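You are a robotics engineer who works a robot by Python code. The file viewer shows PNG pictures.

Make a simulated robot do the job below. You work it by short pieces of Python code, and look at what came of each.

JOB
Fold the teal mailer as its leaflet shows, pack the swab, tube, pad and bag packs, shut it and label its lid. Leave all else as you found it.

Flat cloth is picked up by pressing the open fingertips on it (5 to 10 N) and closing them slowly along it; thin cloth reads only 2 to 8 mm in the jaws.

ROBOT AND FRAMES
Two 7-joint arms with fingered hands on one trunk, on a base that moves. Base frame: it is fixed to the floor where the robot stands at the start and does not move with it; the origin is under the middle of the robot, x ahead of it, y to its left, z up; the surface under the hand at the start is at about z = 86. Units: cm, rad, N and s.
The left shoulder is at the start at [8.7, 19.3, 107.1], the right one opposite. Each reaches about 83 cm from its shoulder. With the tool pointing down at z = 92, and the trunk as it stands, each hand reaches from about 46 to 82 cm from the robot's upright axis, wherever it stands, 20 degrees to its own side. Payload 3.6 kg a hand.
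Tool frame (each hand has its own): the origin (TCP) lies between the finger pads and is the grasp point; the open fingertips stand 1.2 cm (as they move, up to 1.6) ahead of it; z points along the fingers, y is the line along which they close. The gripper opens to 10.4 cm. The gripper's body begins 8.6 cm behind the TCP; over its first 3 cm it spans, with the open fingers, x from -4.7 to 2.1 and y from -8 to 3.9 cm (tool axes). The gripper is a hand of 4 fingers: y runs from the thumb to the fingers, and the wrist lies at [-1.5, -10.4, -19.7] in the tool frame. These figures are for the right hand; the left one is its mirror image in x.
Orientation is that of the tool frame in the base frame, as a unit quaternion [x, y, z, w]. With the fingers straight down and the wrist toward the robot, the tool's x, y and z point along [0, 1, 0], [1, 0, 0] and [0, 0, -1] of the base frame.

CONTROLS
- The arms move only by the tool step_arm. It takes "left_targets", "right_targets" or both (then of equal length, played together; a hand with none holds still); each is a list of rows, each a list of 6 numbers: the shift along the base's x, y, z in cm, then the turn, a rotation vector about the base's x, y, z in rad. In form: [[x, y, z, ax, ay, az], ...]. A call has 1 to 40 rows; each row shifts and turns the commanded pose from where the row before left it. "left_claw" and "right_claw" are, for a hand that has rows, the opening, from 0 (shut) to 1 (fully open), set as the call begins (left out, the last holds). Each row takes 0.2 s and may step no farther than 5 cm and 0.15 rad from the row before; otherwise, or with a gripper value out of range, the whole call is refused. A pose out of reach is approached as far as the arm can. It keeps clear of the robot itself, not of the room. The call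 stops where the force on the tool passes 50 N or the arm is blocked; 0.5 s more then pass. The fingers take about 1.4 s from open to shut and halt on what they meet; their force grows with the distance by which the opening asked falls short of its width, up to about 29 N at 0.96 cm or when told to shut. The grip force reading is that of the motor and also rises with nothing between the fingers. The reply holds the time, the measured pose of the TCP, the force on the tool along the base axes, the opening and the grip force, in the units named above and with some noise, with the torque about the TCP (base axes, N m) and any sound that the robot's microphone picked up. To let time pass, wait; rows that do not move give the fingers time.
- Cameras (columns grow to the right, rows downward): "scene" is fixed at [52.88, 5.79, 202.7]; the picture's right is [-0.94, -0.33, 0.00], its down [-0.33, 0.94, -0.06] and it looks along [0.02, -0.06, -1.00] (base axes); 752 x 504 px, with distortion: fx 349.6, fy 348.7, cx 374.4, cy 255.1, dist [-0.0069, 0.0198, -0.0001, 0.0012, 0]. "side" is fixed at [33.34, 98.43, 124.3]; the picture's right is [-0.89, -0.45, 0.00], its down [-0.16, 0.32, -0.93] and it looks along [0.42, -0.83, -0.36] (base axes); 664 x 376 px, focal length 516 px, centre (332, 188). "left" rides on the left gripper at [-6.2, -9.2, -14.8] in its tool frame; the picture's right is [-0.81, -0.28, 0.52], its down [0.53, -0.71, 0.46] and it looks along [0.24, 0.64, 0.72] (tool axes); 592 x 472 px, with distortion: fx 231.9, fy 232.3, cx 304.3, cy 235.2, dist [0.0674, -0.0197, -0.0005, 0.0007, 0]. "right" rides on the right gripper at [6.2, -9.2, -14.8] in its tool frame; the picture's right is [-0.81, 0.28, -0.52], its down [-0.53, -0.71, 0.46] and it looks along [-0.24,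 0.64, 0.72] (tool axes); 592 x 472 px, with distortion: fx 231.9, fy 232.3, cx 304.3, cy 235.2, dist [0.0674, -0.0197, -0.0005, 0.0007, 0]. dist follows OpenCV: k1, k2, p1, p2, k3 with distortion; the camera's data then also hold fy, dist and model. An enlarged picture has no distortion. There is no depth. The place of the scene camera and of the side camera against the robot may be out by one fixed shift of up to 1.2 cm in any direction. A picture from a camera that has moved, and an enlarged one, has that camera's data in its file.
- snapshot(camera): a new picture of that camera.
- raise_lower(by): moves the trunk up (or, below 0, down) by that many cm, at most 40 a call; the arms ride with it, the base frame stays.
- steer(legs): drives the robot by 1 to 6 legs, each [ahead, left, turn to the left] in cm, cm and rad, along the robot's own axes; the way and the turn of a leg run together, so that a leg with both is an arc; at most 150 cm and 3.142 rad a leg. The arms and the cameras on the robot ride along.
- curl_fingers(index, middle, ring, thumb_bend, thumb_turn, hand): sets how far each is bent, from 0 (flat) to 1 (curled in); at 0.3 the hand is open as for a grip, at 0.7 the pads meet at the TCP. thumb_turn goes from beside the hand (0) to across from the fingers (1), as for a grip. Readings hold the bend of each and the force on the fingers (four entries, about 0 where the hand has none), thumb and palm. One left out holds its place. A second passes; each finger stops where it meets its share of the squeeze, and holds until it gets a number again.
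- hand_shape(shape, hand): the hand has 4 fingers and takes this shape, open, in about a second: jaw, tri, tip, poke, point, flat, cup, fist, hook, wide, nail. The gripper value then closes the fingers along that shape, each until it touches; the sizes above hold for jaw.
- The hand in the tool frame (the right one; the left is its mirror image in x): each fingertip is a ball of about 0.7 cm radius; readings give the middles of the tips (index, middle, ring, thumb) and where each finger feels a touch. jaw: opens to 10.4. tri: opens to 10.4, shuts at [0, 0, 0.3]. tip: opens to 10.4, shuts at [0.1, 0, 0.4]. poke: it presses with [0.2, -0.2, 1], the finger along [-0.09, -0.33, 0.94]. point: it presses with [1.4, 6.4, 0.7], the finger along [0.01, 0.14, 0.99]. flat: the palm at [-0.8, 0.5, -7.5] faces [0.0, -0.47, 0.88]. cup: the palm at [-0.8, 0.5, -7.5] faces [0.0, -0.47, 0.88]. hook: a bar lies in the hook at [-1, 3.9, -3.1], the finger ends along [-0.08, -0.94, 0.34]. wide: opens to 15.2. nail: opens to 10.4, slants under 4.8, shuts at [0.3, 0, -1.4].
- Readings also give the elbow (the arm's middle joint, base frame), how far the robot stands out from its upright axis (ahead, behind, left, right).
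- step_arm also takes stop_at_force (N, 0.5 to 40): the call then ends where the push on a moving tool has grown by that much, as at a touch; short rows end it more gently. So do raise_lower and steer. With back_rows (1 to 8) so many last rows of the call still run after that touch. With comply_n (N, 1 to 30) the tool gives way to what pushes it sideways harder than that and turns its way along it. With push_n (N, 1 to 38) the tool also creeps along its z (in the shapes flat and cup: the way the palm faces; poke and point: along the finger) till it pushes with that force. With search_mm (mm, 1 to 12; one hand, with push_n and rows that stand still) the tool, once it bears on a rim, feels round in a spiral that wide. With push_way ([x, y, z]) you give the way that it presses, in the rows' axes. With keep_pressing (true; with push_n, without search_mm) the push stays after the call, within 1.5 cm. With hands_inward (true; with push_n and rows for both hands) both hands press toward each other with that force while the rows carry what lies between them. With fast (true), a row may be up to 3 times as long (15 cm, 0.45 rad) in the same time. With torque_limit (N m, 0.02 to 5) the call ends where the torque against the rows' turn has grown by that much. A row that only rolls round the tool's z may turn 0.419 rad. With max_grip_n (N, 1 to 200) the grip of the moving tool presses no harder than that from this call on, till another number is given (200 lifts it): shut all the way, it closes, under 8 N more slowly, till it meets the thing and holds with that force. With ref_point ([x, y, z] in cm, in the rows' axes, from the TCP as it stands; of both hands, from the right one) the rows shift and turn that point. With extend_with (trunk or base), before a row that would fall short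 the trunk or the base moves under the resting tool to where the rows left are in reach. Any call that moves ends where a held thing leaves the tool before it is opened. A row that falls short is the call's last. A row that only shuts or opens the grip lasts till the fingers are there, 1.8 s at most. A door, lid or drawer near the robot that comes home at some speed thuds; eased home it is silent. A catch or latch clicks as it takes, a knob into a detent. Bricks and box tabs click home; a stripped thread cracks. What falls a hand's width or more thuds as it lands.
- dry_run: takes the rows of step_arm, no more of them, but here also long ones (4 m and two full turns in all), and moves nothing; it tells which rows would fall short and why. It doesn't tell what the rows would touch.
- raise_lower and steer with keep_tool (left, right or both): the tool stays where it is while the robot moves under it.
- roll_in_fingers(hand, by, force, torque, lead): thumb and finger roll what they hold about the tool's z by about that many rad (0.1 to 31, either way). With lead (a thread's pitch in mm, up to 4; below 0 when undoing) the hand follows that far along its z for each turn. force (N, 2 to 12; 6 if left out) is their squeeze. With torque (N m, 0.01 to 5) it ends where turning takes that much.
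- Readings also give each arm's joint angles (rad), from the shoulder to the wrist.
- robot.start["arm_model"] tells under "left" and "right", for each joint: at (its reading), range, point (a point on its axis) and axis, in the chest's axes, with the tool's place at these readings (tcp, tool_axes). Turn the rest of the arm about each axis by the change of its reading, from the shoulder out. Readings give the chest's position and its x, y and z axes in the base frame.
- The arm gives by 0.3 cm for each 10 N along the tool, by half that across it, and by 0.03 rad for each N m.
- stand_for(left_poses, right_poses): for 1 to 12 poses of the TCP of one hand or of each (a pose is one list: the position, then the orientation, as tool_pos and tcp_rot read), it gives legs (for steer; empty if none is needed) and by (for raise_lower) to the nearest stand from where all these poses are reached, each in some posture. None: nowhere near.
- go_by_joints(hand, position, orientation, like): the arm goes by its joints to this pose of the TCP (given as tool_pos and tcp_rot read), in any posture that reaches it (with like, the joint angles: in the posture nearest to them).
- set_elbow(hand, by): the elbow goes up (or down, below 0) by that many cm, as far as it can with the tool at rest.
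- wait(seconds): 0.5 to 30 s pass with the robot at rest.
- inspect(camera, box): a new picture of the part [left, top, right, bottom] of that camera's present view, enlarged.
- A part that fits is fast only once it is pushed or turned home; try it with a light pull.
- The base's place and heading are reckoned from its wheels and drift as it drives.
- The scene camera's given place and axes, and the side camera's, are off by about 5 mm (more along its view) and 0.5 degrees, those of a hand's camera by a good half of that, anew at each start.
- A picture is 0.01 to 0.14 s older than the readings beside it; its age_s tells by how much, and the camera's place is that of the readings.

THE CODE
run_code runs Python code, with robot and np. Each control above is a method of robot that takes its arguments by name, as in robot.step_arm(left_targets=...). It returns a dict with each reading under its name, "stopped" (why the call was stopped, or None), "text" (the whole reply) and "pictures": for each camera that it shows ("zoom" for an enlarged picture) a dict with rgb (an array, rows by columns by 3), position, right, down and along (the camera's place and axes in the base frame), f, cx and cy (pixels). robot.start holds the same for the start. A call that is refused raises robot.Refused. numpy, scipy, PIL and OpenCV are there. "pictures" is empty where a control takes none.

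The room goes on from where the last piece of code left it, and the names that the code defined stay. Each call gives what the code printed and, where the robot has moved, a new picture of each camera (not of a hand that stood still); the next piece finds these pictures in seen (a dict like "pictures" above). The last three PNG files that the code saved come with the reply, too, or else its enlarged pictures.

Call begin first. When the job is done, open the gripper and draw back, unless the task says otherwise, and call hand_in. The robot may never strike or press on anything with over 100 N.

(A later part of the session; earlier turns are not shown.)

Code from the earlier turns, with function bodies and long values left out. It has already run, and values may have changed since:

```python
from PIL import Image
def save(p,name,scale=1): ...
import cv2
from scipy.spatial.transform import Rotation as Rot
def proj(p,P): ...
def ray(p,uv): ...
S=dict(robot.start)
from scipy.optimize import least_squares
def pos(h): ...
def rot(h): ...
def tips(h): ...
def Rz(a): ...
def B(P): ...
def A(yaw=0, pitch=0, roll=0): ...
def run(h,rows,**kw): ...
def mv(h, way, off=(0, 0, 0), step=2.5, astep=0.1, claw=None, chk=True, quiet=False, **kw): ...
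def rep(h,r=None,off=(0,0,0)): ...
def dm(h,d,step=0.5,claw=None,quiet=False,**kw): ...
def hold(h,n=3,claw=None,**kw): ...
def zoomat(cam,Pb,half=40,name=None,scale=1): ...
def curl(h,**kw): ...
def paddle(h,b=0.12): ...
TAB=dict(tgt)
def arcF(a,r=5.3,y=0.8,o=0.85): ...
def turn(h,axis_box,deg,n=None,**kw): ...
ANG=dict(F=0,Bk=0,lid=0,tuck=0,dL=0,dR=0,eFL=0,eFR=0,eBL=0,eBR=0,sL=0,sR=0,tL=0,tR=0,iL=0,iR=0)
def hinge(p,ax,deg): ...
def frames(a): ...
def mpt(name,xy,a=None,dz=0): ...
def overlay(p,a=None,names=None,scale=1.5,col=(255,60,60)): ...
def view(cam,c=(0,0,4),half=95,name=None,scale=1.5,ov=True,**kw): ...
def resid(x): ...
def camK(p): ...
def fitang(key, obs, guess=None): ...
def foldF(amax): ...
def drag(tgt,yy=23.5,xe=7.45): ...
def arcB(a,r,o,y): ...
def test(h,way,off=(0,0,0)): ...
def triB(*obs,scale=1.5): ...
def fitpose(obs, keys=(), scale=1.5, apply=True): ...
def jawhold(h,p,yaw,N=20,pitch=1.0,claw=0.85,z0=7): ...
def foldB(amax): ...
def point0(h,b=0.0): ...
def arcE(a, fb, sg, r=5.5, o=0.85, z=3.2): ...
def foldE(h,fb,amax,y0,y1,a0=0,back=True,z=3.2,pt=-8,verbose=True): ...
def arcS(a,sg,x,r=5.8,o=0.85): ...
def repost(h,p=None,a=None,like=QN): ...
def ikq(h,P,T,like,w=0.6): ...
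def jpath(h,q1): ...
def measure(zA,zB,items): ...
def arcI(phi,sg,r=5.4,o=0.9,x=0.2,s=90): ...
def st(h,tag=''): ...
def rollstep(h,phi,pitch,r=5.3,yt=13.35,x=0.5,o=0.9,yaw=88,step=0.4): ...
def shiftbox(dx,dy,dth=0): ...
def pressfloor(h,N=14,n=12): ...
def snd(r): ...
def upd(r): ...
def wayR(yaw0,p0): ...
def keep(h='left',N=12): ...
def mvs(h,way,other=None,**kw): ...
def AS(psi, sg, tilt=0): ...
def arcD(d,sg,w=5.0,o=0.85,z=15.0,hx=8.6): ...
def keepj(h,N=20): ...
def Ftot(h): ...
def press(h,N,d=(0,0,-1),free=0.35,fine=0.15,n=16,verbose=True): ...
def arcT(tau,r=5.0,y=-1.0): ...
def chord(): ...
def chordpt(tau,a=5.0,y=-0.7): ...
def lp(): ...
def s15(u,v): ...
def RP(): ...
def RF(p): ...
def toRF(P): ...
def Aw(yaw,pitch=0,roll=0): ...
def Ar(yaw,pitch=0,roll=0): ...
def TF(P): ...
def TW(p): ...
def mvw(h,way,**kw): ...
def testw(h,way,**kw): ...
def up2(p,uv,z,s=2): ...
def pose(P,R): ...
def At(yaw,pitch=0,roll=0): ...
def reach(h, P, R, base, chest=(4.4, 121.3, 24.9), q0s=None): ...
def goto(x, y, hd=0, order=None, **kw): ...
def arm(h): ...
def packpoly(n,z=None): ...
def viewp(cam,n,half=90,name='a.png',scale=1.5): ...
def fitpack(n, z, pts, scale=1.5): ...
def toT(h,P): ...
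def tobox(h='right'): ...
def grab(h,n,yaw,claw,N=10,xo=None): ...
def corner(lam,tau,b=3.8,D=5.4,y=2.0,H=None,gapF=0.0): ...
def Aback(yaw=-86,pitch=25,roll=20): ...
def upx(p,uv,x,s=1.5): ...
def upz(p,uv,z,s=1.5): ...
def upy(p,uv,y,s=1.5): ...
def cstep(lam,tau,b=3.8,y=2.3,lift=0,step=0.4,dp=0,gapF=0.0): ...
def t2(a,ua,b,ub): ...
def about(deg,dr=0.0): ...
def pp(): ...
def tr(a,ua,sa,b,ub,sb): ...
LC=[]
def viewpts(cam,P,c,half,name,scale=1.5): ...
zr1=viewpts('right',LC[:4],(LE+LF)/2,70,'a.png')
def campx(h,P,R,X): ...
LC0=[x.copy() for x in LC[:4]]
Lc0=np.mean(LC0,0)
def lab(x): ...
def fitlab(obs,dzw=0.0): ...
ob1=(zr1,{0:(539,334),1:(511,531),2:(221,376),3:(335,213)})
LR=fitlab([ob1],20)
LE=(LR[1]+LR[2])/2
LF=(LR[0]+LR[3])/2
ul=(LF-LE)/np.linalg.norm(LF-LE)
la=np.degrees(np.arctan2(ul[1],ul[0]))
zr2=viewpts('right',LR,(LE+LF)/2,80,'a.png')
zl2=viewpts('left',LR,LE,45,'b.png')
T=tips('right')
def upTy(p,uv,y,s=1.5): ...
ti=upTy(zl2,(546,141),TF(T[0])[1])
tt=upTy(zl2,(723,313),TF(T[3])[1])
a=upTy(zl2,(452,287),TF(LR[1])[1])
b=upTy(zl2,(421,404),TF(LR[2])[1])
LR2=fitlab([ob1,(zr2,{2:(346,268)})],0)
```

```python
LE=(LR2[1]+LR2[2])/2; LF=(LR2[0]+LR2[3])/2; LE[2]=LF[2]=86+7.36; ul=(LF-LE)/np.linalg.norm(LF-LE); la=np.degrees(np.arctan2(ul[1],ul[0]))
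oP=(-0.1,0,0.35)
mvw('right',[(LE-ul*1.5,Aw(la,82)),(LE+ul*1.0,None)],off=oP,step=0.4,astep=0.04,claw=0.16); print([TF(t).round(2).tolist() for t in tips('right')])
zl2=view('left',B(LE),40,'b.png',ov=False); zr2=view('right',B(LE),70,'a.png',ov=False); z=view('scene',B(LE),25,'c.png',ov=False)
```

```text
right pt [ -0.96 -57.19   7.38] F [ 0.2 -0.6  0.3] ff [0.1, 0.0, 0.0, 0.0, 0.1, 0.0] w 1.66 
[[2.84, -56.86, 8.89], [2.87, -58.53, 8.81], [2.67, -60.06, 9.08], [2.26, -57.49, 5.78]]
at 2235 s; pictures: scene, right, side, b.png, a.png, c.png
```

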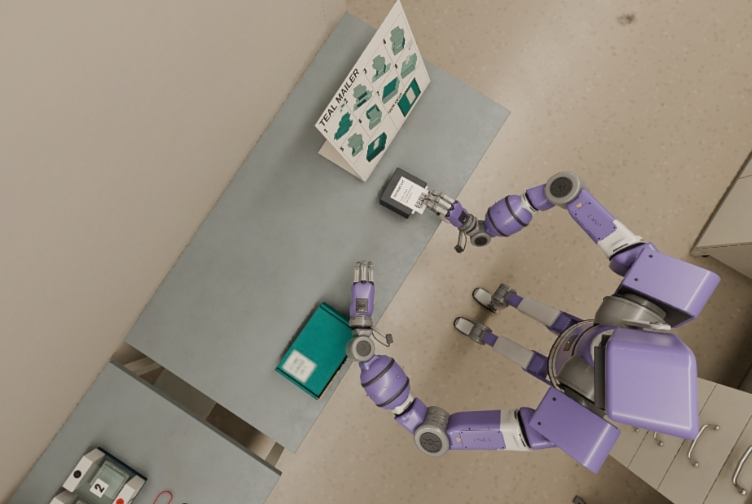

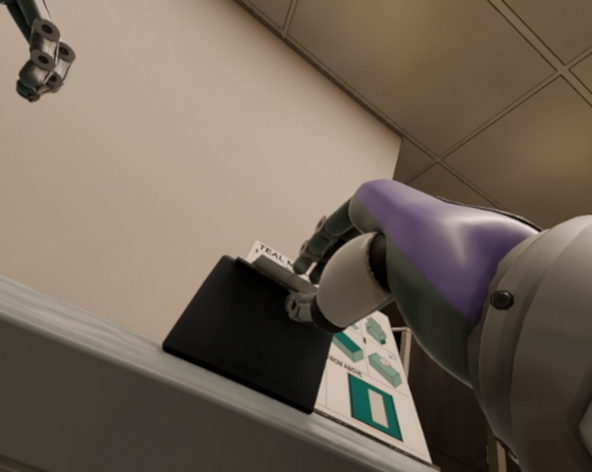

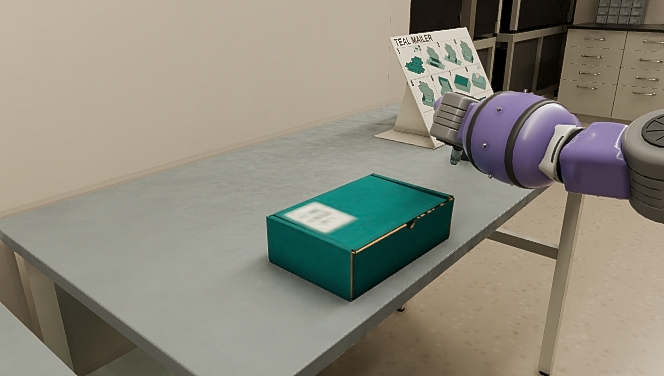

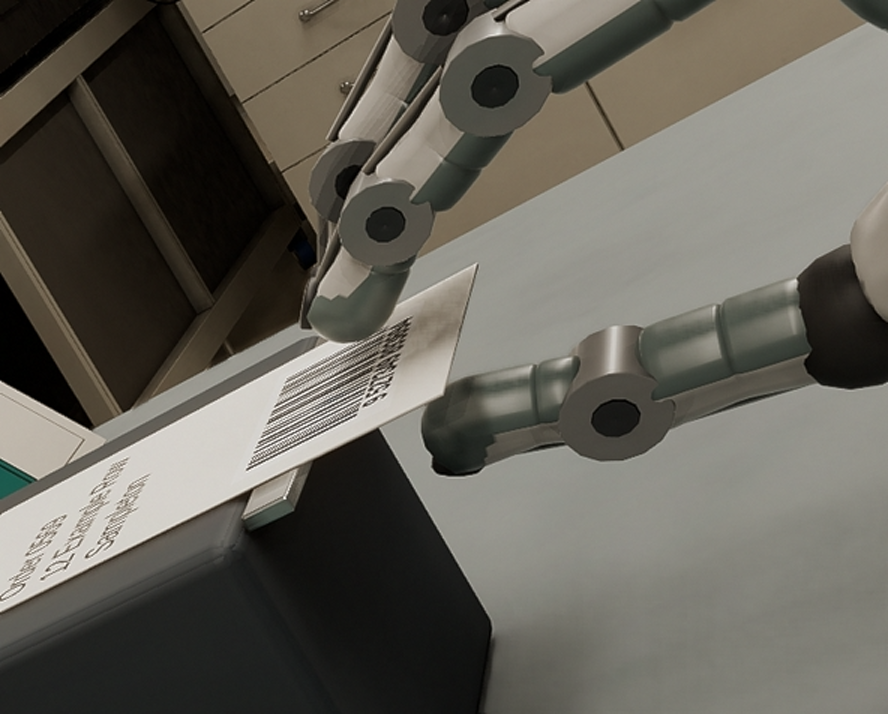

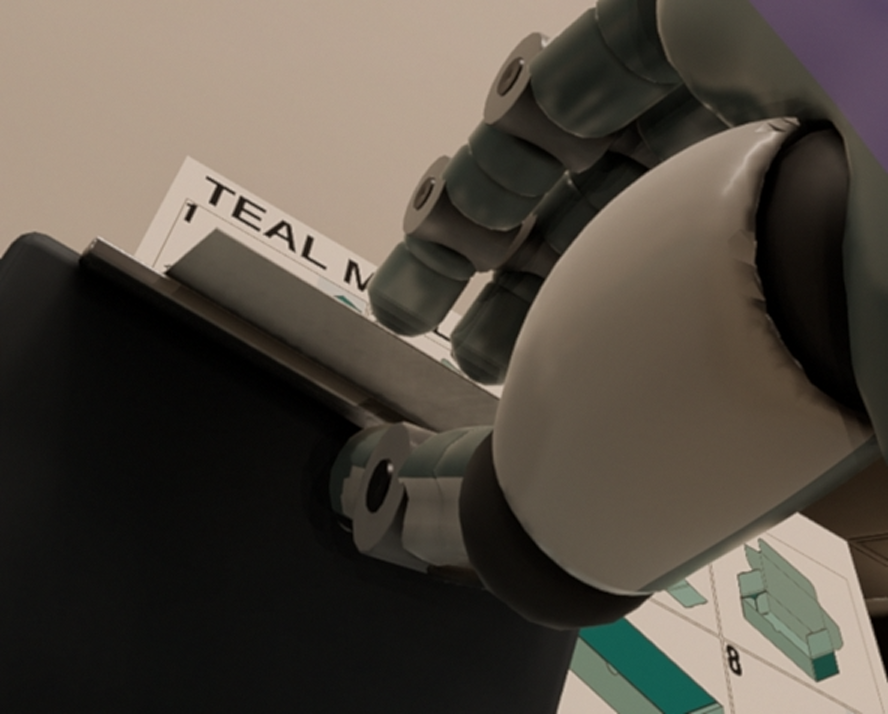

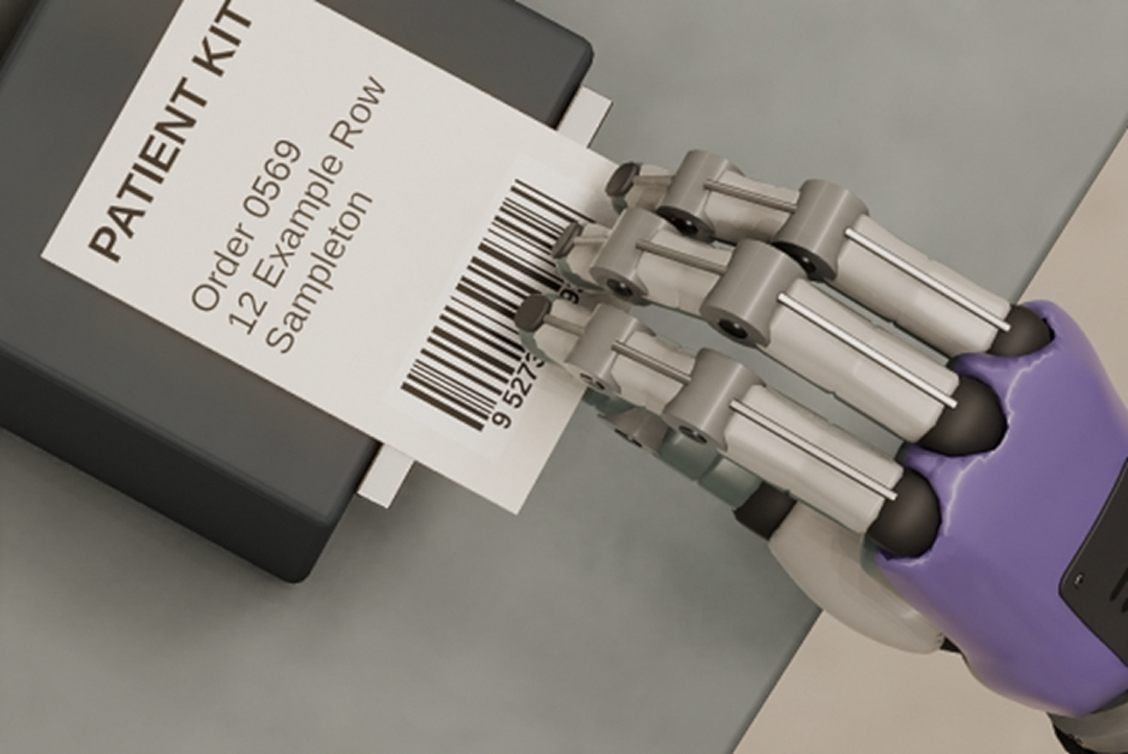

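```python
mvw('right',[(LE+ul*1.3,None)],off=oP,step=0.15)
r=hold('right',8,claw=0.0,max_grip_n=10); rep('right',r); print([TF(t).round(2).tolist() for t in tips('right')],np.round(S['right_fingertips'],2).tolist())
zl2=view('left',B(LE+ul*3),50,'b.png',ov=False); zr2=view('right',B(LE),70,'a.png',ov=False)
```

```text
right pt [ -0.73 -57.11   7.31] F [-0.2  0.5 -0.5] ff [0.1, 0.0, 0.1, 0.0, 0.0, 0.1] w 1.66 
  right pt [ -1.   -57.13   7.46] F [0.8 0.4 2.5] ff [6.7, 1.6, 0.9, 0.1, 6.4, 0.1] w 0.0 
[[2.97, -56.78, 8.1], [3.03, -58.55, 8.15], [2.87, -60.15, 8.08], [2.68, -57.47, 6.92]] [[0.65, 0.7, 0.39], [-1.12, 0.74, 0.34], [-2.71, 0.64, 0.09], [-0.03, -0.51, 0.22]]
at 2239 s; pictures: scene, right, side, b.png, a.png
```

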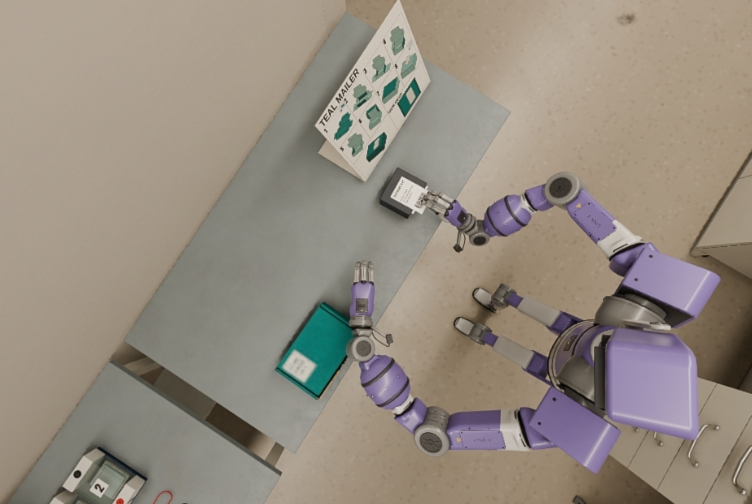

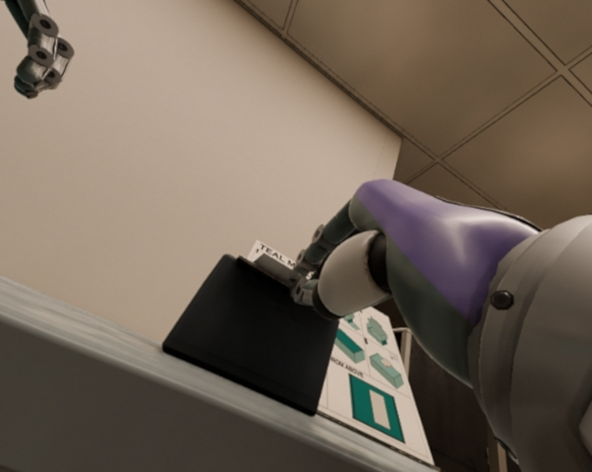

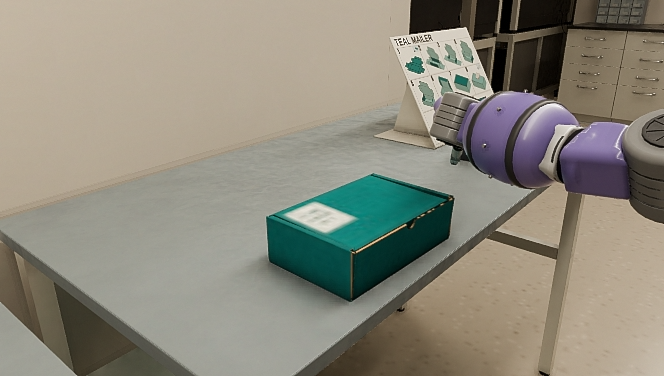

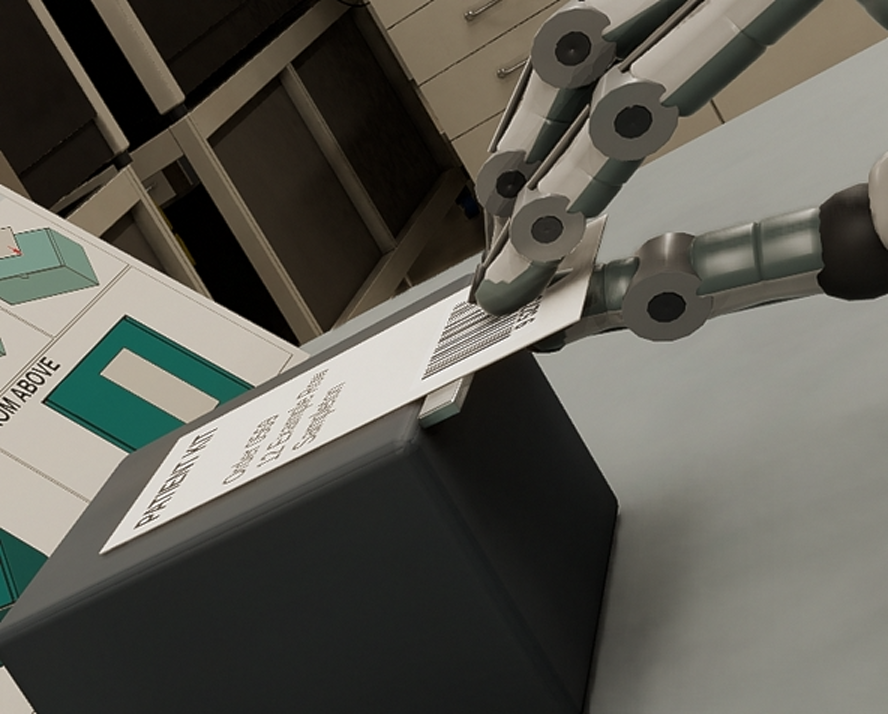

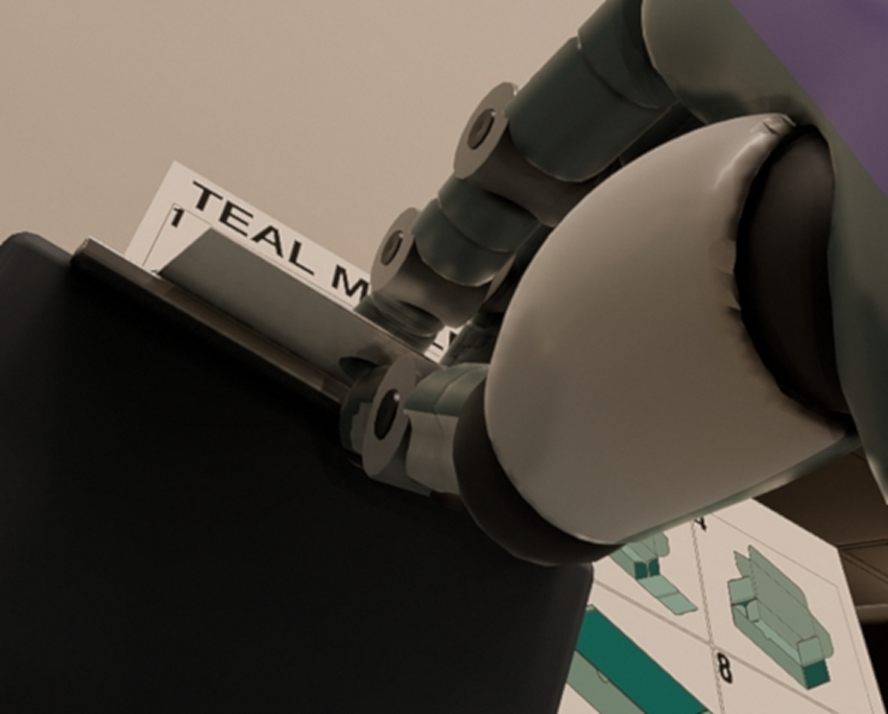

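```python
for i in range(5):
    d=-ul*0.12+np.array([0,0,0.3]); r=run('right',[[float(x) for x in d/2]+[0,0,0]]*2); hold('right',2); rep('right',r)
    if r['stopped'] or Ftot('right')>6: break
zl2=view('left',B(LE+ul*3),50,'b.png',ov=False); z=view('scene',B(LE+ul*4),30,'c.png',ov=False)
```

```text
right pt [ -1.16 -57.24   7.67] F [-0.2  0.3 -0.9] ff [5.8, 1.6, 0.6, 0.0, 7.7, 0.0] w 0.0 
  right pt [ -1.27 -57.3    7.99] F [0.4 0.2 0. ] ff [5.9, 1.5, 0.6, 0.0, 7.7, 0.1] w 0.0 
  right pt [ -1.3  -57.08   8.25] F [-0.  -0.2  0. ] ff [5.7, 1.4, 0.7, 0.1, 7.7, 0.0] w 0.0 
  right pt [ -1.48 -57.19   8.58] F [ 0.6 -0.  -0.1] ff [5.7, 1.1, 1.0, 0.0, 7.6, 0.0] w 0.0 
  right pt [ -1.63 -57.24   8.91] F [ 0.  -0.1 -0.2] ff [5.6, 1.1, 1.0, 0.0, 7.4, 0.0] w 0.0
at 2245 s; pictures: scene, right, side, b.png, c.png
```

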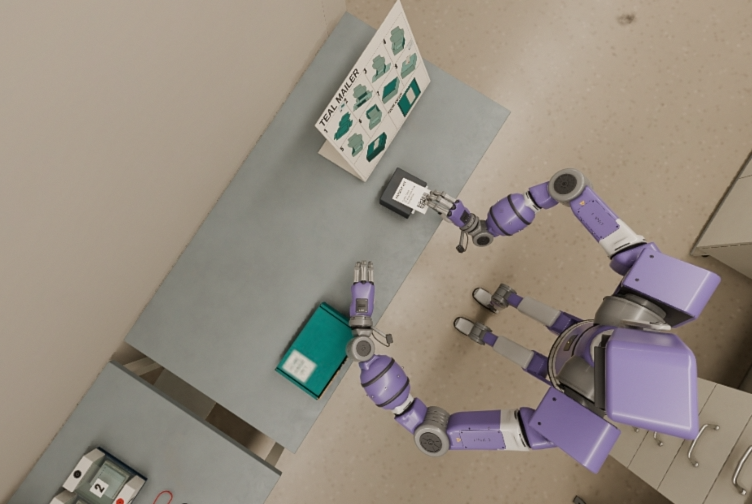

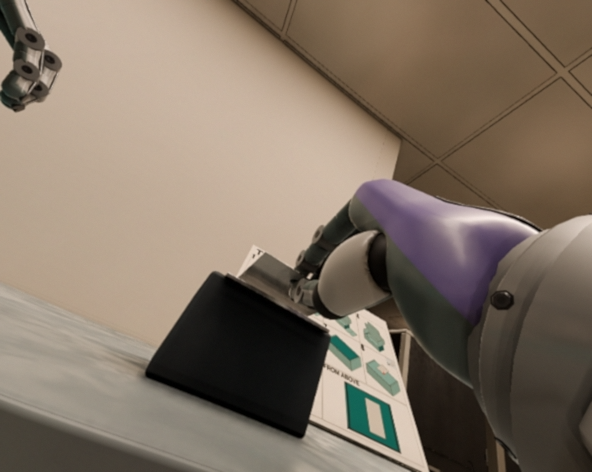

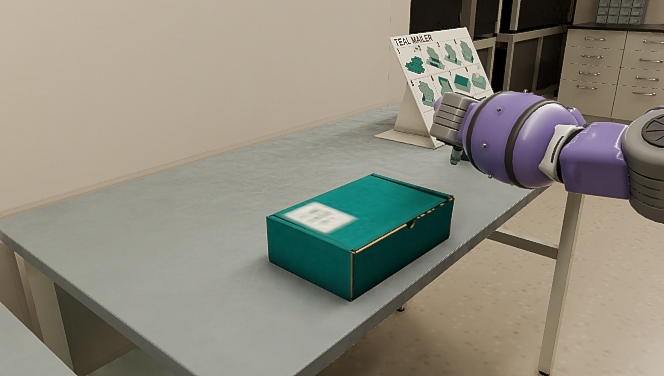

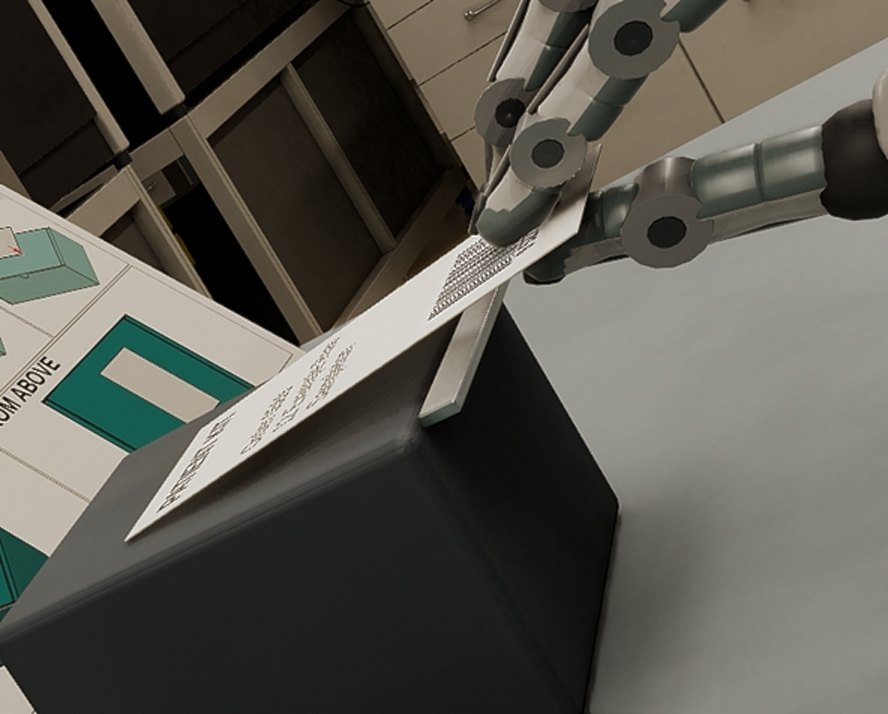

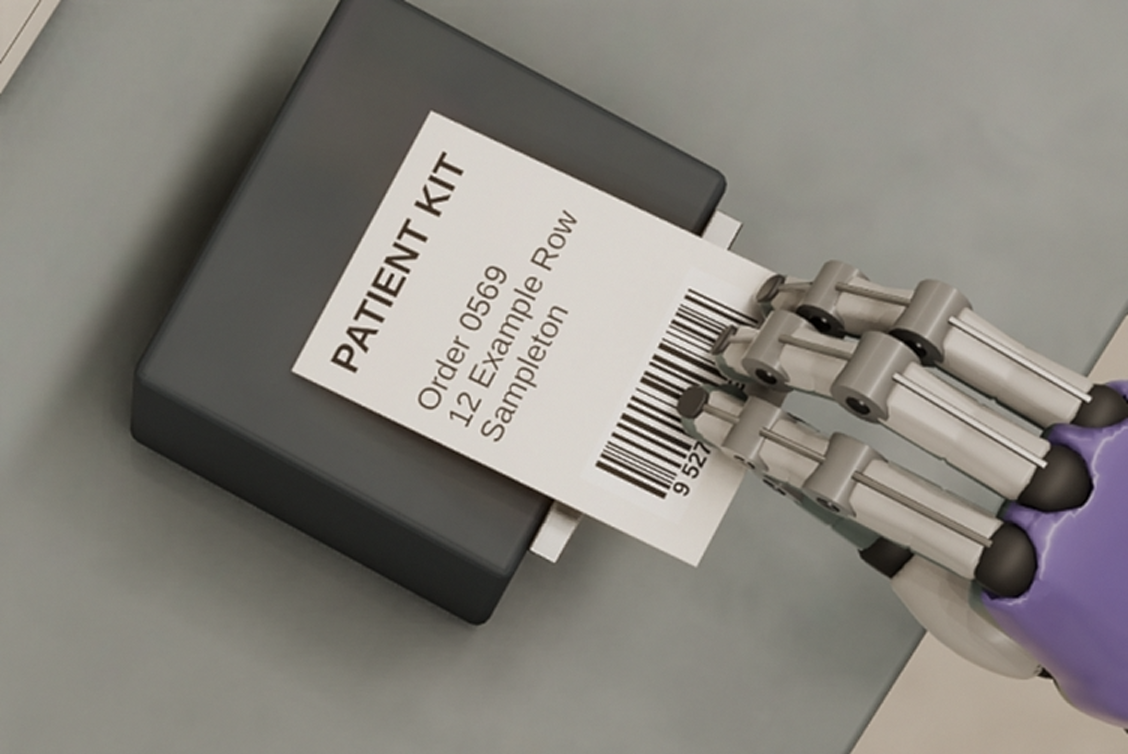

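```python
r=dm('right',(0,0,6),step=0.5); hold('right',3); rep('right')
c=pos('right')+ul*4.5+[0,0,-1]
zl2=view('left',B(c),55,'b.png',ov=False); z=view('scene',B(c),30,'c.png',ov=False); zr2=view('right',B(c),90,'a.png',ov=False)
```

```text
right pt [ -1.6  -57.35  14.91] F [ 0.2 -0.9 -0.8] ff [6.1, 0.6, 0.9, 0.0, 7.7, 0.0] w 0.0 
  right pt [ -1.59 -57.35  14.91] F [ 1.1 -0.2  0.3] ff [6.2, 0.6, 1.0, 0.0, 7.7, 0.0] w 0.0
at 2249 s; pictures: scene, right, side, b.png, c.png, a.png
```

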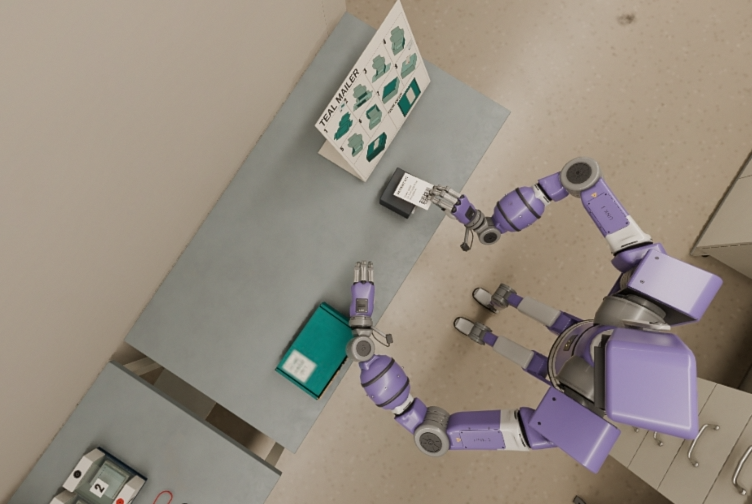

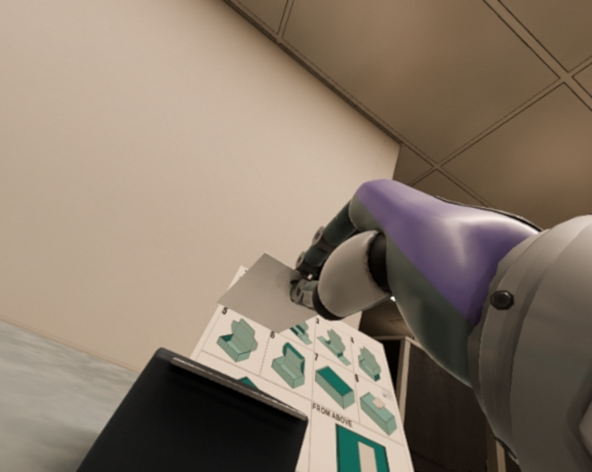

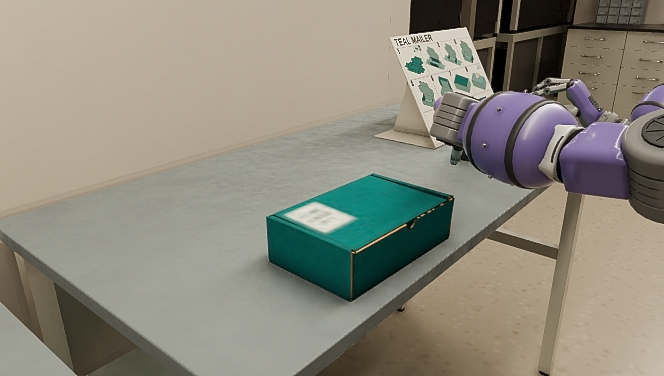

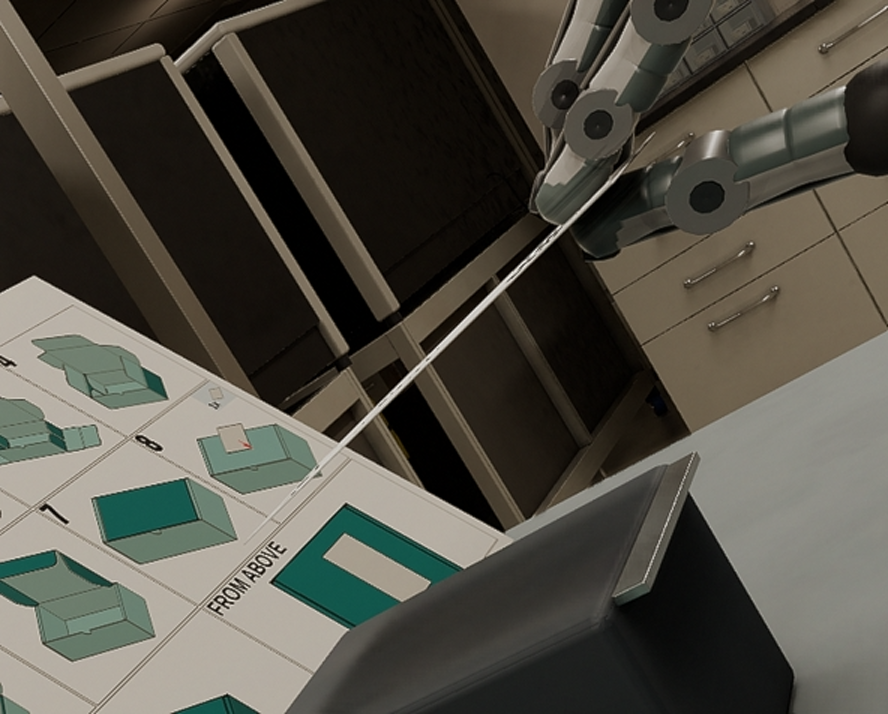

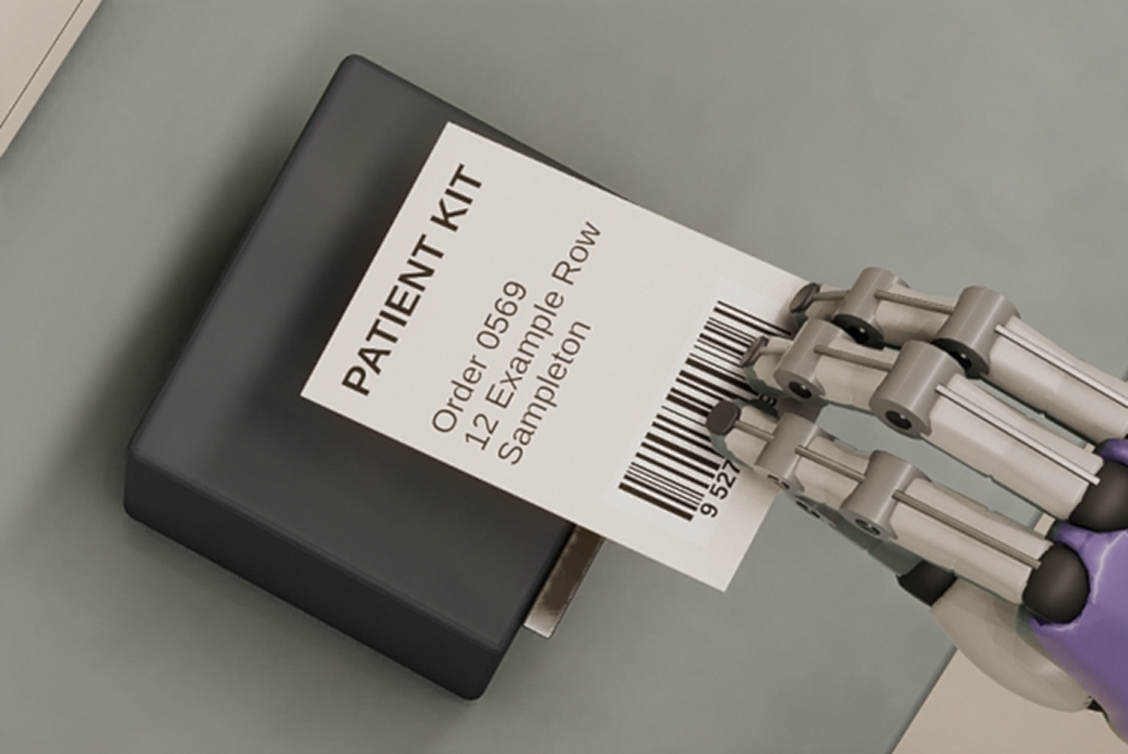

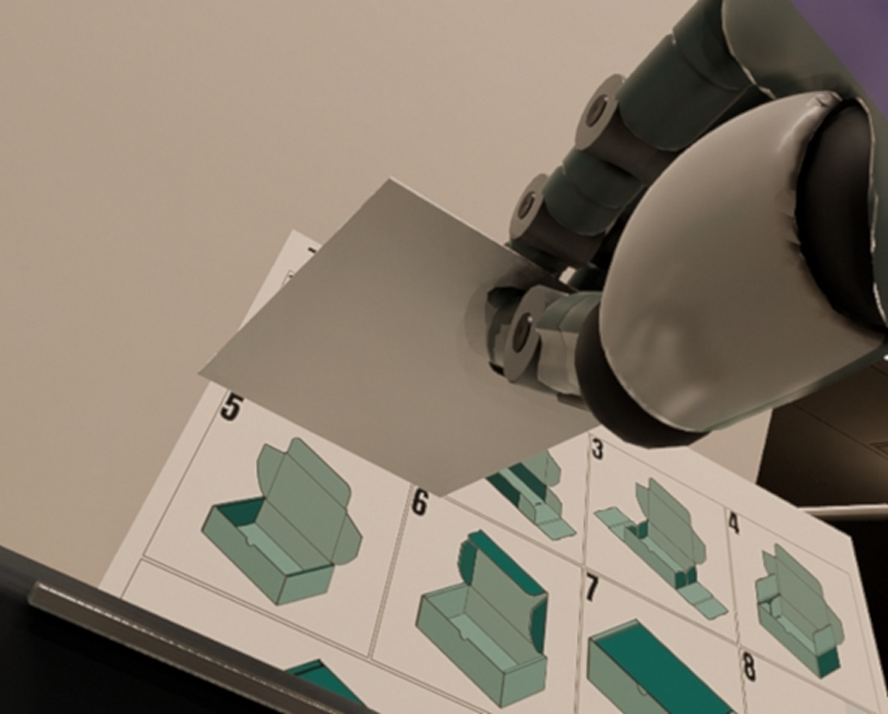

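```python
LW,LL=7.56,11.37
def labpts(x):
    # label frame: origin at the middle of the near end; columns far-right, near-right, near-left, far-left (tool axes: x left, z ahead)
    R=Rot.from_rotvec(np.radians(x[3:6])).as_matrix()
    return [x[:3]+R@np.array(p) for p in [(-LW/2,0,LL),(-LW/2,0,0),(LW/2,0,0),(LW/2,0,LL)]]
def fitheld(obsR,obsS=None,x0=None):
    def f(x):
        P=[pos('right')+rot('right')@p for p in labpts(x)]; res=[]
        for z_,pts in obsR:
            res+=[(proj(z_,P[i])[0]+0.5)*1.5-0.5-np.array(u) for i,u in pts.items()]
        for z_,pts in obsS or []:
            res+=[(proj(z_,P[i]+np.array([x[6],x[7],0]))[0]+0.5)*1.5-0.5-np.array(u) for i,u in pts.items()]
        n=Rot.from_rotvec(np.radians(x[3:6])).as_matrix()[:,1]; pin=(np.array(S['right_fingertips'][3])+np.array(S['right_fingertips'][0]))/2
        res.append([20*(pin-x[:3])@n, 0.1*x[6],0.1*x[7]])
        return np.concatenate(res)
    s=least_squares(f,[0,0.2,-1,8,0,0,0,0] if x0 is None else x0); print(s.x.round(2),'res',s.fun.round(0)); return s.x
XL=fitheld([(zr2,{2:(390,178),3:(198,374),0:(441,496)})],[(z,{0:(448,122),3:(301,395),2:(725,591)})])
print([TF(pos('right')+rot('right')@p).round(2).tolist() for p in labpts(XL)])
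zt=robot.inspect(camera='scene',box=[372,72,448,123])['pictures']['zoom']; save(zt,'a.png',1.6)
```

```text
[ 0.17 -0.05 -0.52  4.81  0.91 -0.99 -0.69 -0.95] res [-1. -1.  2.  1. -1. -1. -0.  1.  1.  1. -0. -1.  1. -0. -0.]
[[12.75, -60.44, 12.44], [1.7, -61.3, 14.99], [1.09, -53.76, 14.89], [12.14, -52.9, 12.34]]
at 2249 s; pictures: a.png
```

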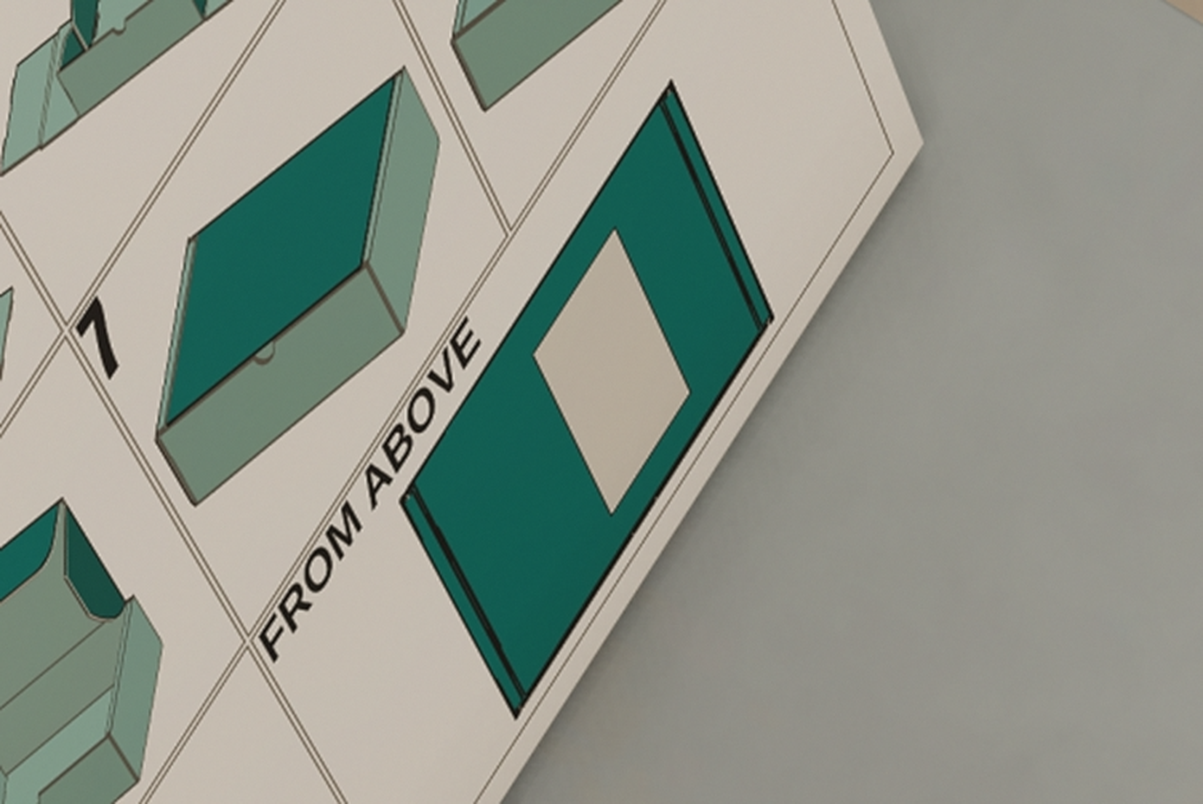

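```python
src=np.float32([(401,500),(672,82),(773,319),(516,716)]); dst=np.float32([(8.0,12.45),(8.0,-12.45),(-8.0,-12.45),(-8.0,12.45)])
Hm=cv2.getPerspectiveTransform(src,dst); q=cv2.perspectiveTransform(np.float32([[(533,355),(615,228),(690,392),(611,514)]]),Hm)[0]; print(q.round(2),q.mean(0).round(2))
mvw('left',[(TW((0,-18,18)),At(-45,20)),(TW((-6,-6,20)),At(-40,15))],step=1.5,astep=0.07); arm('left')
mvw('right',[(TW((-1,-54,16)),None)],step=0.8); arm('right')
goto(-58,-25,0); rep('right'); goto(-58,2,0); rep('right'); arm('left'); arm('right')
```

```text
[[ 5.72  1.82]
 [ 5.74 -5.78]
 [-5.65 -5.83]
 [-5.65  1.77]] [ 0.04 -2.  ]
  left pt [-10.86  -5.8   19.9 ] F [ 0.5 -0.2 -0.8] ff [0.0, 0.0, 0.0, 0.0, 0.0, 0.0] w 6.1 
left q [1.59, 1.45, -1.04, 1.62, 2.06, -0.93, -0.7] elbow TF [-46.   7.  33.] wrist [-17.   5.  36.] tcp [-6.1 -5.9 19.9]
  right pt [ -4.73 -53.36  16.03] F [-0.2  0.8 -0.2] ff [6.0, 0.8, 0.8, 0.1, 7.6, 0.0] w 0.0 
right q [1.6, 0.69, -1.95, 1.88, -1.11, -1.6, 2.1] elbow TF [-29. -81.  23.] wrist [-22. -56.   8.] tcp [ -1.1 -53.6  16. ]
base TF [-58.  -24.9] -0.3 stop None
  right pt [ -5.11 -35.35  16.09] F [ 0.1 -0.8 -0.5] ff [6.0, 0.7, 0.8, 0.0, 7.6, 0.1] w 0.0 
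base TF [-58.1   2. ] -0.2 stop None
  right pt [-5.5  -8.05 16.08] F [ 0.7 -0.  -0.7] ff [5.2, 1.1, 0.8, 0.0, 7.0, 0.1] w 0.0 
left q [1.59, 1.45, -1.04, 1.62, 2.06, -0.93, -0.7] elbow TF [-46.  52.  33.] wrist [-17.  51.  36.] tcp [-6.1 39.7 19.9]
right q [1.6, 0.69, -1.95, 1.88, -1.11, -1.6, 2.1] elbow TF [-29. -35.  23.] wrist [-22. -11.   8.] tcp [-0.8 -8.3 16.1]
at 2261 s; pictures: scene, right, left, side
```

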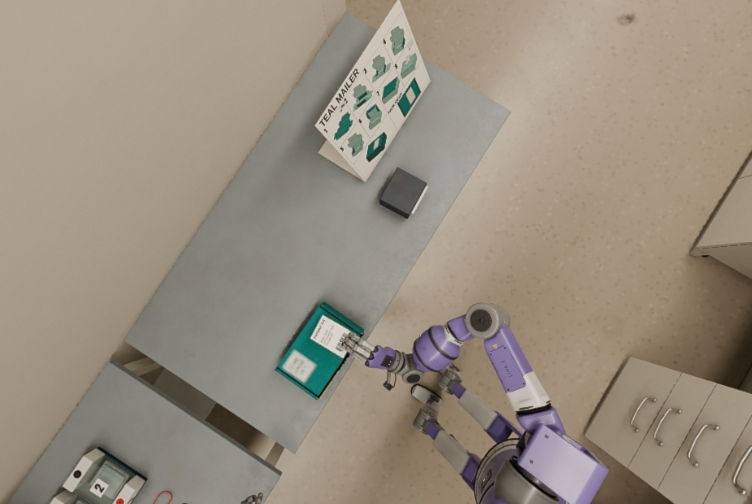

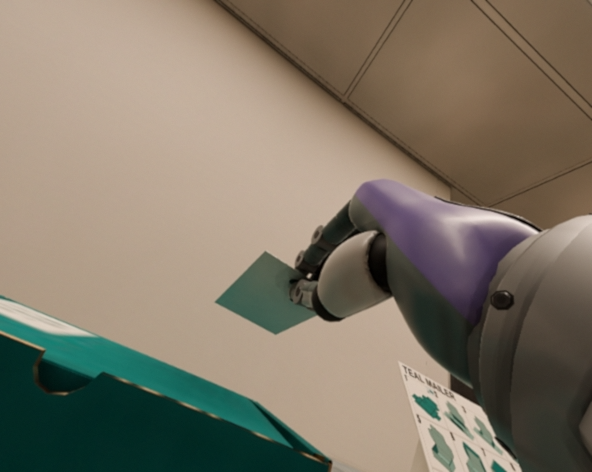

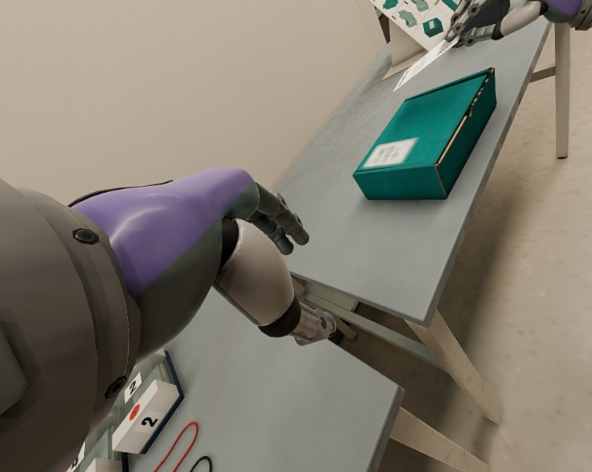

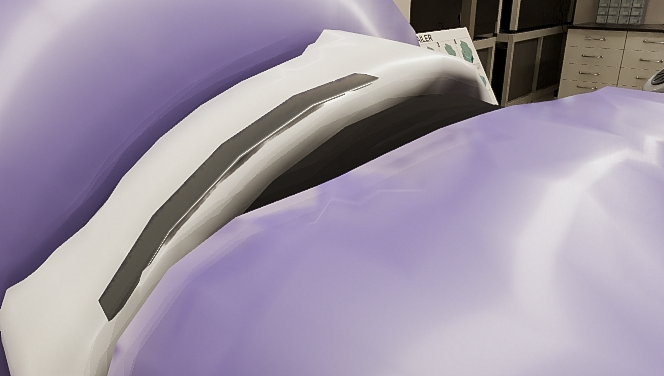

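```python
goto(-53,2,0); rep('right')
w=[((0,26,18),A(-50,10)),((4,14,15),A(-55,5))]
test('left',w+[((4.7,-2,9),A(-55,0))])
mv('left',w,step=1.5,astep=0.07,claw=0.03); arm('left')
ANG.update({'Bk':90,'lid':91,'tuck':88,'F':88})
zl2=view('left',(0,0,8),130,'b.png'); z=view('scene',(0,0,8),48,'c.png',ov=False); zr2=view('right',(2,-3,11),170,'a.png')
```

```text
base TF [-52.8   1.8] 0.0 stop None
  right pt [-0.42 -7.82 15.94] F [ 0.9 -0.4 -0.9] ff [5.2, 1.2, 0.8, 0.0, 7.1, 0.0] w 0.0 
left every row is in reach
  left pt [ 4.08 13.97 15.04] F [ 0.2 -0.4 -1.3] ff [0.0, 0.0, 0.0, 0.1, 0.0, 0.1] w 0.42 
left q [1.79, 0.67, -1.21, 1.34, 1.63, -1.06, -0.42] elbow TF [-21.  38.  29.] wrist [ 4. 24. 34.] tcp [ 9.3 13.5 15. ]
at 2266 s; pictures: scene, right, left, side, b.png, c.png, a.png
```

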